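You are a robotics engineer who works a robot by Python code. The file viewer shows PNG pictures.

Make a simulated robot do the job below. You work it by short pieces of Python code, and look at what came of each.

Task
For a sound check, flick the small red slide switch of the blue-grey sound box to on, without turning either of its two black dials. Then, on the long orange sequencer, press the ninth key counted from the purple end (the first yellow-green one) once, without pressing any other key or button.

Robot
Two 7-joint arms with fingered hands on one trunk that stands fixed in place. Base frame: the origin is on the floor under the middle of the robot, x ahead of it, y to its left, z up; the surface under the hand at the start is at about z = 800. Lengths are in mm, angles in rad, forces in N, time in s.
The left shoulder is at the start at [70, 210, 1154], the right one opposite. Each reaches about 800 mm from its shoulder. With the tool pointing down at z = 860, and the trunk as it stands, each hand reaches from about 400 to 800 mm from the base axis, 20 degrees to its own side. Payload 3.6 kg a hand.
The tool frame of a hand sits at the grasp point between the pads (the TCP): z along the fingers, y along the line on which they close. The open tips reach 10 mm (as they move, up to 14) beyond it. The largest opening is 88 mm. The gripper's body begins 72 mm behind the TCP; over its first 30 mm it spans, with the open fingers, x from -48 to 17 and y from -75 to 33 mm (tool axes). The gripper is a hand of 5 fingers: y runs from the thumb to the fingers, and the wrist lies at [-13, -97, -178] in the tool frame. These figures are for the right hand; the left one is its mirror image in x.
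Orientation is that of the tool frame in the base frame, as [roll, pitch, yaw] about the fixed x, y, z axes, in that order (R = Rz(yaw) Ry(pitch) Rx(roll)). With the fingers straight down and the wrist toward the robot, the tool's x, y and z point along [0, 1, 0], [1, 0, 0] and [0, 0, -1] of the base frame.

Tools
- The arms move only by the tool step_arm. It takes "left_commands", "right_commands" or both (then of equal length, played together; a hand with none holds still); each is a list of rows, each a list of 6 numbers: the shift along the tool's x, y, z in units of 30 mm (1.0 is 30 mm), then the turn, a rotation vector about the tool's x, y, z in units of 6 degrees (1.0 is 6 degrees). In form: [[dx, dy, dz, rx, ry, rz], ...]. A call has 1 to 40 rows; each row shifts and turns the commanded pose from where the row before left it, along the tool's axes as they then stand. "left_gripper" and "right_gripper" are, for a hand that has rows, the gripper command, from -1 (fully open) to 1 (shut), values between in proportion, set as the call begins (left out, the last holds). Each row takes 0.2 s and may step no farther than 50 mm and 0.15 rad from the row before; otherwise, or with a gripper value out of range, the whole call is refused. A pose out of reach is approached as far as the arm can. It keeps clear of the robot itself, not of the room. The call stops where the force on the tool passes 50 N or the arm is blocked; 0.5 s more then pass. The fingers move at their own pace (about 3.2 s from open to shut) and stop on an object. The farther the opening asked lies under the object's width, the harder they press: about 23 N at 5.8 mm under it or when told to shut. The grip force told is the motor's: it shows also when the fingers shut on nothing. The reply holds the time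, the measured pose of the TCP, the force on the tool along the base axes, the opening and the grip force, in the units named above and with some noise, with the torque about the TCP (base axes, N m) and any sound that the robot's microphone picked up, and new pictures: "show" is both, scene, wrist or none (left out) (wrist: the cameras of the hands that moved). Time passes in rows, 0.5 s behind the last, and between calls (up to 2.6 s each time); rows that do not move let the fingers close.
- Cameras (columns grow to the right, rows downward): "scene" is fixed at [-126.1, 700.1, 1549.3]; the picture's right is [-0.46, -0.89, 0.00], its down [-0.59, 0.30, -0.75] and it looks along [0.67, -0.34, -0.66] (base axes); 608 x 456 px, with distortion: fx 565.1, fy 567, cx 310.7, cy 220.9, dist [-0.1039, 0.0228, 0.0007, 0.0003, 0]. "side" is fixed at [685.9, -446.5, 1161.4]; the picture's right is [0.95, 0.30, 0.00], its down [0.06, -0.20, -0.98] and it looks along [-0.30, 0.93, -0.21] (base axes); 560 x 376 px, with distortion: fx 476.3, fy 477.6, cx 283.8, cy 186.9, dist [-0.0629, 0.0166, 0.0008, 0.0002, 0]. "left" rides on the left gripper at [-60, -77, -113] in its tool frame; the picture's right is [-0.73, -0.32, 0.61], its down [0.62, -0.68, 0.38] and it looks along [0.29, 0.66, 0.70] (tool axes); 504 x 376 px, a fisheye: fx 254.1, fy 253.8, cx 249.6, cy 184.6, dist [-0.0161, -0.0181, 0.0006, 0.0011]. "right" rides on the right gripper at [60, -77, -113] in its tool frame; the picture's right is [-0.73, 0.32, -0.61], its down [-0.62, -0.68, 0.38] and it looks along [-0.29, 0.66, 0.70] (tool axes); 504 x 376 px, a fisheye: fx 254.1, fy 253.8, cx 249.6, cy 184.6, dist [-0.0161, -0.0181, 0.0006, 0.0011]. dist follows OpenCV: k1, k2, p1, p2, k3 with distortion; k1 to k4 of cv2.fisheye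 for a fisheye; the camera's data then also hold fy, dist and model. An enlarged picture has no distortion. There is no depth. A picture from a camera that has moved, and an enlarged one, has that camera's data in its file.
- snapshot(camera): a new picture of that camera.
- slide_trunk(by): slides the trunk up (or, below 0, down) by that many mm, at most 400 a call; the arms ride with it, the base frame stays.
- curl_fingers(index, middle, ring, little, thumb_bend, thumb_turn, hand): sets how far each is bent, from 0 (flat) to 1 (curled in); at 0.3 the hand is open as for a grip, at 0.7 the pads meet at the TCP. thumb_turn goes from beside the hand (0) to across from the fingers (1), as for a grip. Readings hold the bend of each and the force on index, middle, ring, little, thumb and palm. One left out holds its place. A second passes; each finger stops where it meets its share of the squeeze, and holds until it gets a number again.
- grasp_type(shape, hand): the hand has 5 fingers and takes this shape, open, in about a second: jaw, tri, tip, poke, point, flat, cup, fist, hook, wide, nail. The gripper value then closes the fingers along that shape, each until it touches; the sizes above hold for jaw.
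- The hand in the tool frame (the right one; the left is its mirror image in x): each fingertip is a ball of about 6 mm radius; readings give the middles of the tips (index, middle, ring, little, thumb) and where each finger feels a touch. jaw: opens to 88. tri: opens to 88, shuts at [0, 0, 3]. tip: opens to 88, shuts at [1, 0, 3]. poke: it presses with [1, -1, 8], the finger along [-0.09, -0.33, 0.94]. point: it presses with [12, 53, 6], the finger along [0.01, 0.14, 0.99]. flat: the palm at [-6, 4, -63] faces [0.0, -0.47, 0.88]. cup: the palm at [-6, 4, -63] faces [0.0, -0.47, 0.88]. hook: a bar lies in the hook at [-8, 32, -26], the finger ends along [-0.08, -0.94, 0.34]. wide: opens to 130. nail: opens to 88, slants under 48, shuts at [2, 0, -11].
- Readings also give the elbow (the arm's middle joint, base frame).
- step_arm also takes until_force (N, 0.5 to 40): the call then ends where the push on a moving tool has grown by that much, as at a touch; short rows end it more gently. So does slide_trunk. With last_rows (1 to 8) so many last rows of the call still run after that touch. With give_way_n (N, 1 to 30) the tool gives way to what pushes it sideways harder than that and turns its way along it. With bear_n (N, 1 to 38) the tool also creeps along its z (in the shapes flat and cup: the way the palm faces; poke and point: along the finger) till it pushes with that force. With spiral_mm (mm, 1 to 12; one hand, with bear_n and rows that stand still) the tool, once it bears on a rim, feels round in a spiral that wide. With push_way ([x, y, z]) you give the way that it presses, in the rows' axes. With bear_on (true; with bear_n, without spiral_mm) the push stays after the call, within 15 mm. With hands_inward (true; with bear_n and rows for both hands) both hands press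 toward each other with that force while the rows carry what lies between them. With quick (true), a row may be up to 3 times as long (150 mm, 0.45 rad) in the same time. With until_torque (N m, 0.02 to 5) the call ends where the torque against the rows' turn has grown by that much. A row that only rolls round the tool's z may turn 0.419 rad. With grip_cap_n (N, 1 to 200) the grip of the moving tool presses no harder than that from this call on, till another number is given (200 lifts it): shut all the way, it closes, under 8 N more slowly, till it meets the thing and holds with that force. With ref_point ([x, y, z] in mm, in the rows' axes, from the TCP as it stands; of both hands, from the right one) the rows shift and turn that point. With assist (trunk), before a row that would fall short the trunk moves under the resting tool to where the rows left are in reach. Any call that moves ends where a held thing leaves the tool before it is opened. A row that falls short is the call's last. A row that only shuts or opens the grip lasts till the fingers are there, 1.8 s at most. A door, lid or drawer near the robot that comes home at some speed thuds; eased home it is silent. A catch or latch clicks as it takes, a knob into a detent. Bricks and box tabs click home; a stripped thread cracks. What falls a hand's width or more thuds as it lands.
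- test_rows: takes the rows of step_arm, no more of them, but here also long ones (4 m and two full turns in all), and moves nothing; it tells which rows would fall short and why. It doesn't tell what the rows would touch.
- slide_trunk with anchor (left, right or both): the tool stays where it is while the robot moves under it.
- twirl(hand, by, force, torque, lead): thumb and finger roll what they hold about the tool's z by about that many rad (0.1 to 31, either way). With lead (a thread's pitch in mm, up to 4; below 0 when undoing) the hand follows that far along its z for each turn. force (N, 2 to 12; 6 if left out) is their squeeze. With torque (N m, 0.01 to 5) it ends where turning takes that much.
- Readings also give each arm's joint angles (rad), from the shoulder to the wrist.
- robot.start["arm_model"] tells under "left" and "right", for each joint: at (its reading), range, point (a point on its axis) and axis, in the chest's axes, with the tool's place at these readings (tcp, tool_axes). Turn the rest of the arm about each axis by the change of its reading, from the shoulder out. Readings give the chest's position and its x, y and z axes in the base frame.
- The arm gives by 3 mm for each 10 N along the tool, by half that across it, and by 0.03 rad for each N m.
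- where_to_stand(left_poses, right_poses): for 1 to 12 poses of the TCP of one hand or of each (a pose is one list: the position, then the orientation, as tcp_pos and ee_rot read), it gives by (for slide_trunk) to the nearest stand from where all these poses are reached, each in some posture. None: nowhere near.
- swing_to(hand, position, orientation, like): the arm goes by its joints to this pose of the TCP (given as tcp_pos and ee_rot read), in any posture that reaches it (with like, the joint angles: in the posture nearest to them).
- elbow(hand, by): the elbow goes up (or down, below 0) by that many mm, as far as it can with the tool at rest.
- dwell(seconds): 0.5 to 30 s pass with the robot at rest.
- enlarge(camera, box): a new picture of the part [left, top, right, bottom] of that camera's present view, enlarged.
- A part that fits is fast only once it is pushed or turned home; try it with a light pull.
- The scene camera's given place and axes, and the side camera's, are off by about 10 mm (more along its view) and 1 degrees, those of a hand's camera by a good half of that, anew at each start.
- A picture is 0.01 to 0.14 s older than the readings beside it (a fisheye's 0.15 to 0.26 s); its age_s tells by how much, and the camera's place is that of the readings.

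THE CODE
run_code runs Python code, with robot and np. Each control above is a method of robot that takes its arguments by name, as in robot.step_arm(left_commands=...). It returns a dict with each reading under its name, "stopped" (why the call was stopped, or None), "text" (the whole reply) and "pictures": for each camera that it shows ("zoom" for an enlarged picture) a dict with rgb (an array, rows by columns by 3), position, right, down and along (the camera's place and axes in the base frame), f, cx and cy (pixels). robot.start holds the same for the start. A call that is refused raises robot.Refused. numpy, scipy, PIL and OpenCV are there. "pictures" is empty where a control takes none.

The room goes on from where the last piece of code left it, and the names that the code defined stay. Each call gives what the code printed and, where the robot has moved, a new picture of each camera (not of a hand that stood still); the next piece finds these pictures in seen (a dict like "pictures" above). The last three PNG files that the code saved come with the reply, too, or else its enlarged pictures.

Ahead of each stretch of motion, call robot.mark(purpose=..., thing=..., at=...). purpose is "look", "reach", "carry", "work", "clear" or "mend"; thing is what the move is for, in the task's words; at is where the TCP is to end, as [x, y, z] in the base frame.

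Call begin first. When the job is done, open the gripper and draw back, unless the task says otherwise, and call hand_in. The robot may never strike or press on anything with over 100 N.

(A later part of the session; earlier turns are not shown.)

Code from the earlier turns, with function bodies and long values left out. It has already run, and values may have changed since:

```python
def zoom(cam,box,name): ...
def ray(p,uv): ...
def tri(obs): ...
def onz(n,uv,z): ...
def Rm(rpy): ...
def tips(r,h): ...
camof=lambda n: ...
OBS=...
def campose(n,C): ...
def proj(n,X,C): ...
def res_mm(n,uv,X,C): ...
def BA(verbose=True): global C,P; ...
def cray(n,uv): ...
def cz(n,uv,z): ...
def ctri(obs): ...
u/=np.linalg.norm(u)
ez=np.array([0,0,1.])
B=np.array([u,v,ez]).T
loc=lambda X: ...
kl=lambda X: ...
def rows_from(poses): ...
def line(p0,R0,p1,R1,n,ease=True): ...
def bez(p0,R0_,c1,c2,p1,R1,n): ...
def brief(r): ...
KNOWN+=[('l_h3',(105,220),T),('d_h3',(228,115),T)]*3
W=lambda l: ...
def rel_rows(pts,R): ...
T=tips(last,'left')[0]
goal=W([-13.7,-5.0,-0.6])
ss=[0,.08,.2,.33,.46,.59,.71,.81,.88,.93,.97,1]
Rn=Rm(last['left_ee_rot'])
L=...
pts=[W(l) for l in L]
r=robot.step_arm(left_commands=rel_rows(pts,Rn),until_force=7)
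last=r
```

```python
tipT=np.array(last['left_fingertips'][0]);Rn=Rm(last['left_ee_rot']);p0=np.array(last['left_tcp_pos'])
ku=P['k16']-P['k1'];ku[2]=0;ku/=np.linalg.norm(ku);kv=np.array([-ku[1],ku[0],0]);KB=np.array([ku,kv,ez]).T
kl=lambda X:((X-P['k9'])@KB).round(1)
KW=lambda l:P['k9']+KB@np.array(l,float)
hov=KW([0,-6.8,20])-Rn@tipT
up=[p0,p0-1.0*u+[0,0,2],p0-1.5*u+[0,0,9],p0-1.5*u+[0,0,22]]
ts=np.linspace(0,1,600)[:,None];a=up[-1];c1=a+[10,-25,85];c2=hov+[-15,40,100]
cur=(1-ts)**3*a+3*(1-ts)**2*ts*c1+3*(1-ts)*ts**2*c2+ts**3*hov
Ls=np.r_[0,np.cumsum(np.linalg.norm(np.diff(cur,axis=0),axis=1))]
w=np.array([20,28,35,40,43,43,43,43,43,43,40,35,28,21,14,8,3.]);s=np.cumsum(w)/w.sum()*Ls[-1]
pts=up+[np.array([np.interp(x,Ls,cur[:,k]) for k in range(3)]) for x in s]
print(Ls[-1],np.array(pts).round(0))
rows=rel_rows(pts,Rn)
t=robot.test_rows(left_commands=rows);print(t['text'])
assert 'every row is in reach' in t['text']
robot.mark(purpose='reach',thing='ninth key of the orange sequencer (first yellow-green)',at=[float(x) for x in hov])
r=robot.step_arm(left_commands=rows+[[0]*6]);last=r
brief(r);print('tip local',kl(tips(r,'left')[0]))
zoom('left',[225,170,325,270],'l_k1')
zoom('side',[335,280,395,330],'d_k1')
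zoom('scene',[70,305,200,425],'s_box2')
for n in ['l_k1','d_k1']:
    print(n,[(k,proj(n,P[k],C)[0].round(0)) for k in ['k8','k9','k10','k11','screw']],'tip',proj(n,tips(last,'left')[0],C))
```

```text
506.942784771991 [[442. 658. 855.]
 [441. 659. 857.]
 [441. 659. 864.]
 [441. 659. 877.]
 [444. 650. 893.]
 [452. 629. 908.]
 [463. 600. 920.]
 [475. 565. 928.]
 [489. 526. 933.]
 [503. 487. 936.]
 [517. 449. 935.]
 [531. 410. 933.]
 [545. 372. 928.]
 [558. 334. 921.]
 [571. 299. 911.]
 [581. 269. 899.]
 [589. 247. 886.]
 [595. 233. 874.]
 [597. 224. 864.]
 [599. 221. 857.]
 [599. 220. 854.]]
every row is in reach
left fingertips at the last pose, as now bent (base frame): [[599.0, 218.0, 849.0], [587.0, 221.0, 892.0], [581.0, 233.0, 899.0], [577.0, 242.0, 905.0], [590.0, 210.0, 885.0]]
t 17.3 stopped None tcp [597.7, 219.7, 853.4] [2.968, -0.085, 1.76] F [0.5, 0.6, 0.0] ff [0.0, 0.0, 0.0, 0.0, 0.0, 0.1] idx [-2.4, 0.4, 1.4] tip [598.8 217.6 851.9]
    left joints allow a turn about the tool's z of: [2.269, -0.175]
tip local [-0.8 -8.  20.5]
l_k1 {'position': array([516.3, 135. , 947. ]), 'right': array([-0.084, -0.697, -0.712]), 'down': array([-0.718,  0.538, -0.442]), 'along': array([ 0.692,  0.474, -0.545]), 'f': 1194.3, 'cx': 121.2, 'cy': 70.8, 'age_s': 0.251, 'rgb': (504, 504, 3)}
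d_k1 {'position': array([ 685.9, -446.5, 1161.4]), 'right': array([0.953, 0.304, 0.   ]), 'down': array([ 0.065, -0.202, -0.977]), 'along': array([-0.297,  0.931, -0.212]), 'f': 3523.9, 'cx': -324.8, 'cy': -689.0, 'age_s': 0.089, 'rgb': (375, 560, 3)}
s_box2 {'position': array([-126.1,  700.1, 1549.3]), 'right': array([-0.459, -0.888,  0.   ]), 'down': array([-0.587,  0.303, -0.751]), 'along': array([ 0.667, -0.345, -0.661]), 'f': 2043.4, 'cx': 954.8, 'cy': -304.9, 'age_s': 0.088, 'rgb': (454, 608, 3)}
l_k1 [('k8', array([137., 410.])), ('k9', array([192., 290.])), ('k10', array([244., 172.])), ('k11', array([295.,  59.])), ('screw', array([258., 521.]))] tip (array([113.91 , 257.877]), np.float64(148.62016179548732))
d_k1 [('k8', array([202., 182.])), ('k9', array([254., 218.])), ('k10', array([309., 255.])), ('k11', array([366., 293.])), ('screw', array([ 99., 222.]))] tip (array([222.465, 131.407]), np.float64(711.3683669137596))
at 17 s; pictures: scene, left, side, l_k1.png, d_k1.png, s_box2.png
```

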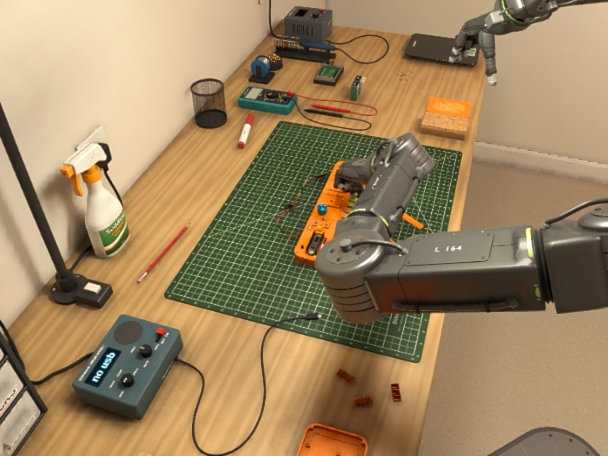

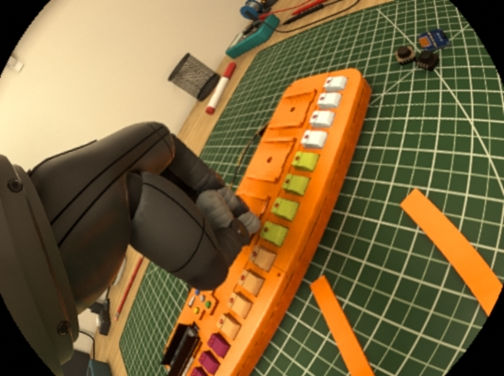

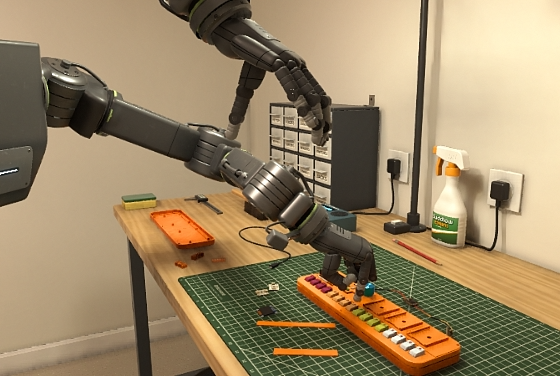

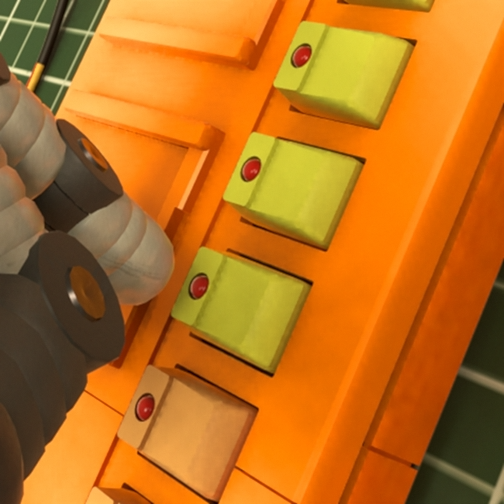

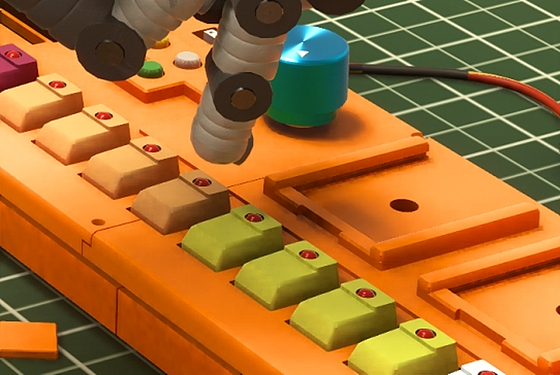

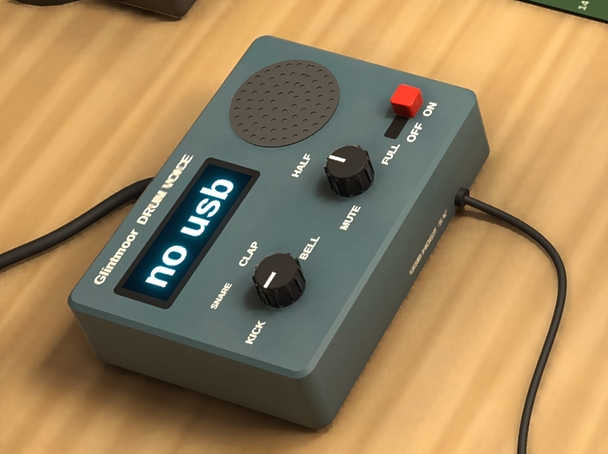

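```python
Tv,e1=ctri([('l_k1',(126,258)),('d_k1',(222,134))]);Kv,e2=ctri([('l_k1',(199,286)),('d_k1',(254,218))])
rel=(Tv-Kv)@KB;print('seen tip rel. LED',rel,e1,e2)
assert abs(rel[0])<3 and abs(rel[1]+7)<3.5 and 17<rel[2]<23
corr=KB@np.array([0-rel[0],-7.2-rel[1],0])
Rn=Rm(last['left_ee_rot']);p0=np.array(last['left_tcp_pos'])
dz=np.r_[0,np.cumsum([2.5,4,3,2]+[0.9]*12)]
pts=[p0+corr*min(1,d/9.5)-[0,0,d] for d in dz]
robot.mark(purpose='work',thing='ninth key of the orange sequencer (first yellow-green)',at=[float(x) for x in p0+corr-[0,0,17]])
r=robot.step_arm(left_commands=rel_rows(pts,Rn),until_force=4.5);last=r;rp=r
brief(r);print('tip local',kl(tips(r,'left')[0]),r.get('left_touch'))
zoom('side',[335,280,395,330],'d_k2')
zoom('left',[205,170,305,270],'l_k2')
if r['left_contact_force'][2]>3.5:
    p1=np.array(r['left_tcp_pos'])
    pts=[p1+np.array(d,float) for d in [[0,0,0],[0,0,6],[0,0,18],[-3,2,38],[-12,10,65],[-28,26,95],[-48,48,122],[-68,72,143],[-85,93,157],[-96,107,165],[-100,112,168]]]
    robot.mark(purpose='clear',thing='orange sequencer',at=[float(x) for x in pts[-1]])
    r=robot.step_arm(left_commands=rel_rows(pts,Rn));last=r
    brief(r)
    zoom('side',[335,280,395,330],'d_k3')
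```

```text
seen tip rel. LED [-1.038 -7.942 19.671] [0.5, 0.5] [0.4, 0.4]
t 20.5 stopped stopped in row 14 (left hand): the force on the tool changed by as much as was asked; the commanded pose now lies on the row's line, as far along as the tool got tcp [598.5, 218.4, 837.3] [2.968, -0.085, 1.76] F [-1.4, 0.0, 1.3] ff [1.5, 0.0, 0.0, 0.0, 0.0, 0.1] idx [-1.8, 1.3, 3.1] tip [600.6 217.2 834.3]
    left joints allow a turn about the tool's z of: [2.269, -0.175]
    heard: click
    stopped in row 14 (left hand): the force on the tool changed by as much as was asked; the commanded pose now lies on the row's line, as far along as the tool got
tip local [ 0.8 -7.   2.9] [[-4.0, 3.7, 9.6], None, None, None, None]
d_k2 {'position': array([ 685.9, -446.5, 1161.4]), 'right': array([0.953, 0.304, 0.   ]), 'down': array([ 0.065, -0.202, -0.977]), 'along': array([-0.297,  0.931, -0.212]), 'f': 3523.9, 'cx': -324.8, 'cy': -689.0, 'age_s': 0.093, 'rgb': (375, 560, 3)}
l_k2 {'position': array([517.7, 133.4, 930.4]), 'right': array([-0.084, -0.697, -0.712]), 'down': array([-0.719,  0.537, -0.441]), 'along': array([ 0.69 ,  0.475, -0.546]), 'f': 1209.5, 'cx': 223.9, 'cy': 71.1, 'age_s': 0.255, 'rgb': (504, 504, 3)}
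at 21 s; pictures: scene, left, side, d_k2.png, l_k2.png
```

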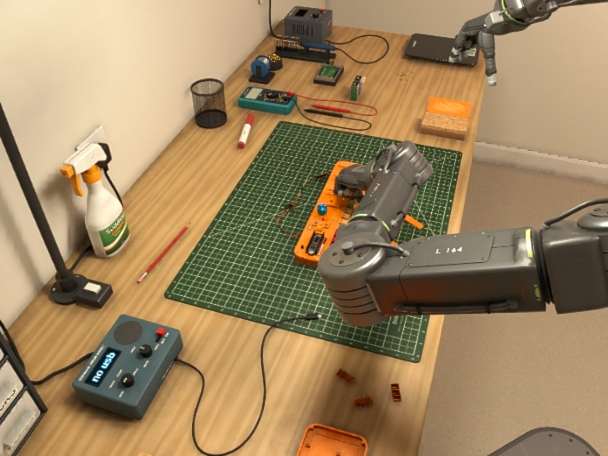

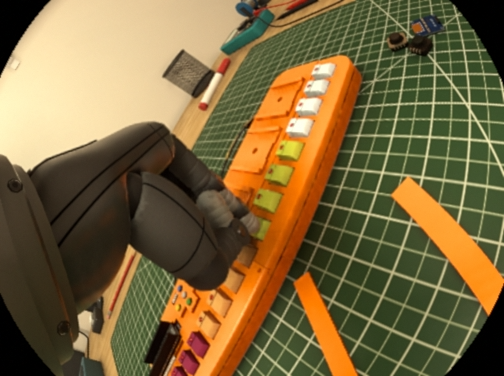

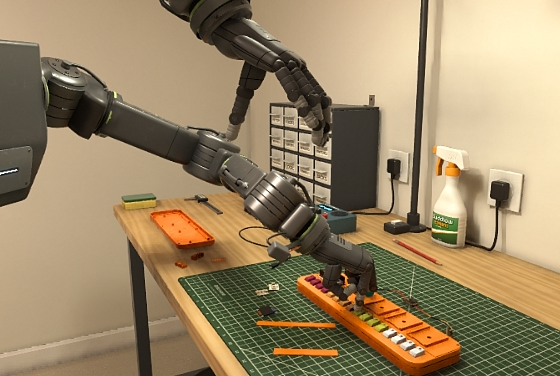

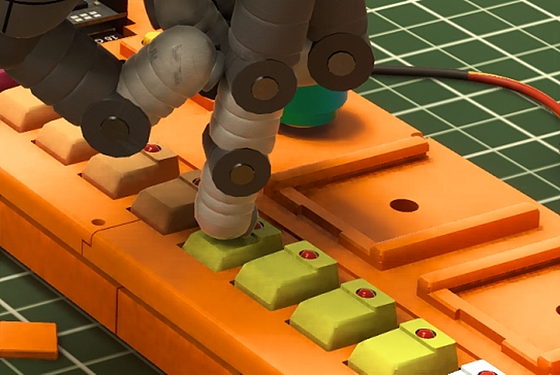

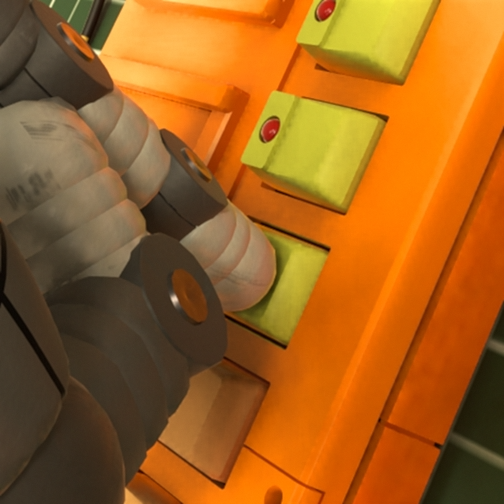

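```python
Rn=Rm(last['left_ee_rot']);p1=np.array(last['left_tcp_pos'])
pts=[p1+np.array(d,float) for d in [[0,0,0],[0,0,7],[0,0,20],[-3,2,40],[-12,10,66],[-28,26,95],[-48,48,122],[-68,72,143],[-85,93,157],[-96,107,165],[-100,112,168]]]
robot.mark(purpose='clear',thing='orange sequencer',at=[float(x) for x in pts[-1]])
r=robot.step_arm(left_commands=rel_rows(pts,Rn));last=r
brief(r)
if r['stopped'] is None and r['left_tcp_pos'][2]>980:
    r=robot.grasp_type(shape='jaw',hand='left');last=r;brief(r);print(r['left_grip_width'])
zoom('side',[335,280,395,330],'d_k3')
zoom('side',[290,260,470,376],'d_seq3')
zoom('scene',[70,305,200,425],'s_box3')
```

```text
t 23.0 stopped None tcp [498.6, 331.2, 1005.1] [2.966, -0.085, 1.76] F [0.0, 0.0, -0.5] ff [0.1, 0.1, 0.1, 0.0, 0.1, 0.1] idx [-2.2, -0.7, 1.8] tip [ 498.6  329.1 1003. ]
    left joints allow a turn about the tool's z of: [1.745, -0.175]
t 23.9 stopped None tcp [498.5, 331.4, 1005.1] [2.968, -0.085, 1.76] F [1.0, 0.4, 0.3] ff [0.1, 0.1, 0.0, 0.0, 0.0, 0.1] idx [-2.5, 45.4, 4.1] tip [ 543.6  337.2 1008.7]
81.9
d_k3 {'position': array([ 685.9, -446.5, 1161.4]), 'right': array([0.953, 0.304, 0.   ]), 'down': array([ 0.065, -0.202, -0.977]), 'along': array([-0.297,  0.931, -0.212]), 'f': 3523.9, 'cx': -324.8, 'cy': -689.0, 'age_s': 0.077, 'rgb': (375, 560, 3)}
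d_seq3 {'position': array([ 685.9, -446.5, 1161.4]), 'right': array([0.953, 0.304, 0.   ]), 'down': array([ 0.065, -0.202, -0.977]), 'along': array([-0.297,  0.931, -0.212]), 'f': 1455.0, 'cx': -19.0, 'cy': -216.9, 'age_s': 0.077, 'rgb': (375, 560, 3)}
s_box3 {'position': array([-126.1,  700.1, 1549.3]), 'right': array([-0.459, -0.888,  0.   ]), 'down': array([-0.587,  0.303, -0.751]), 'along': array([ 0.667, -0.345, -0.661]), 'f': 2043.4, 'cx': 954.8, 'cy': -304.9, 'age_s': 0.076, 'rgb': (454, 608, 3)}
at 24 s; pictures: scene, left, side, d_k3.png, d_seq3.png, s_box3.png
```

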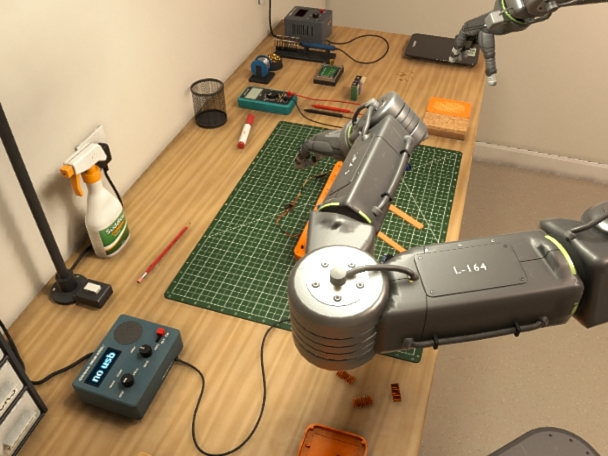

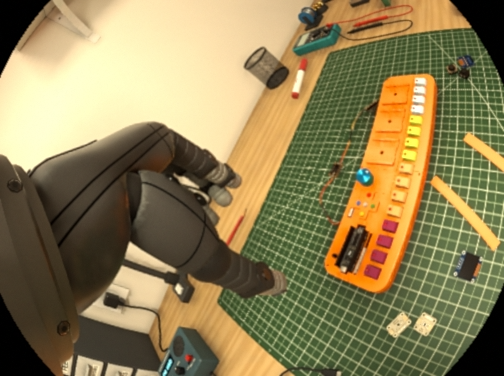

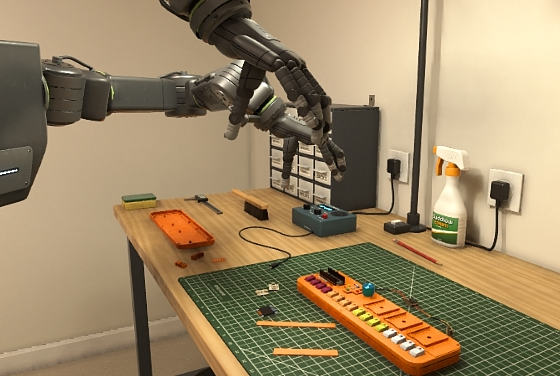

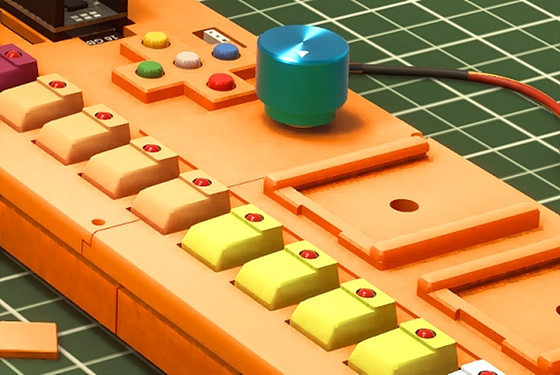

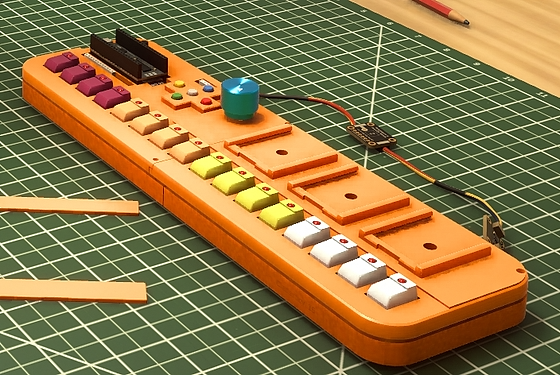

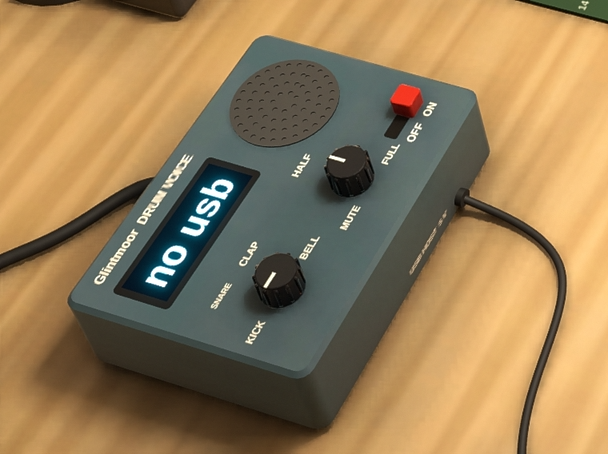

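Request:
hand_in()

```text
Handed in.
```

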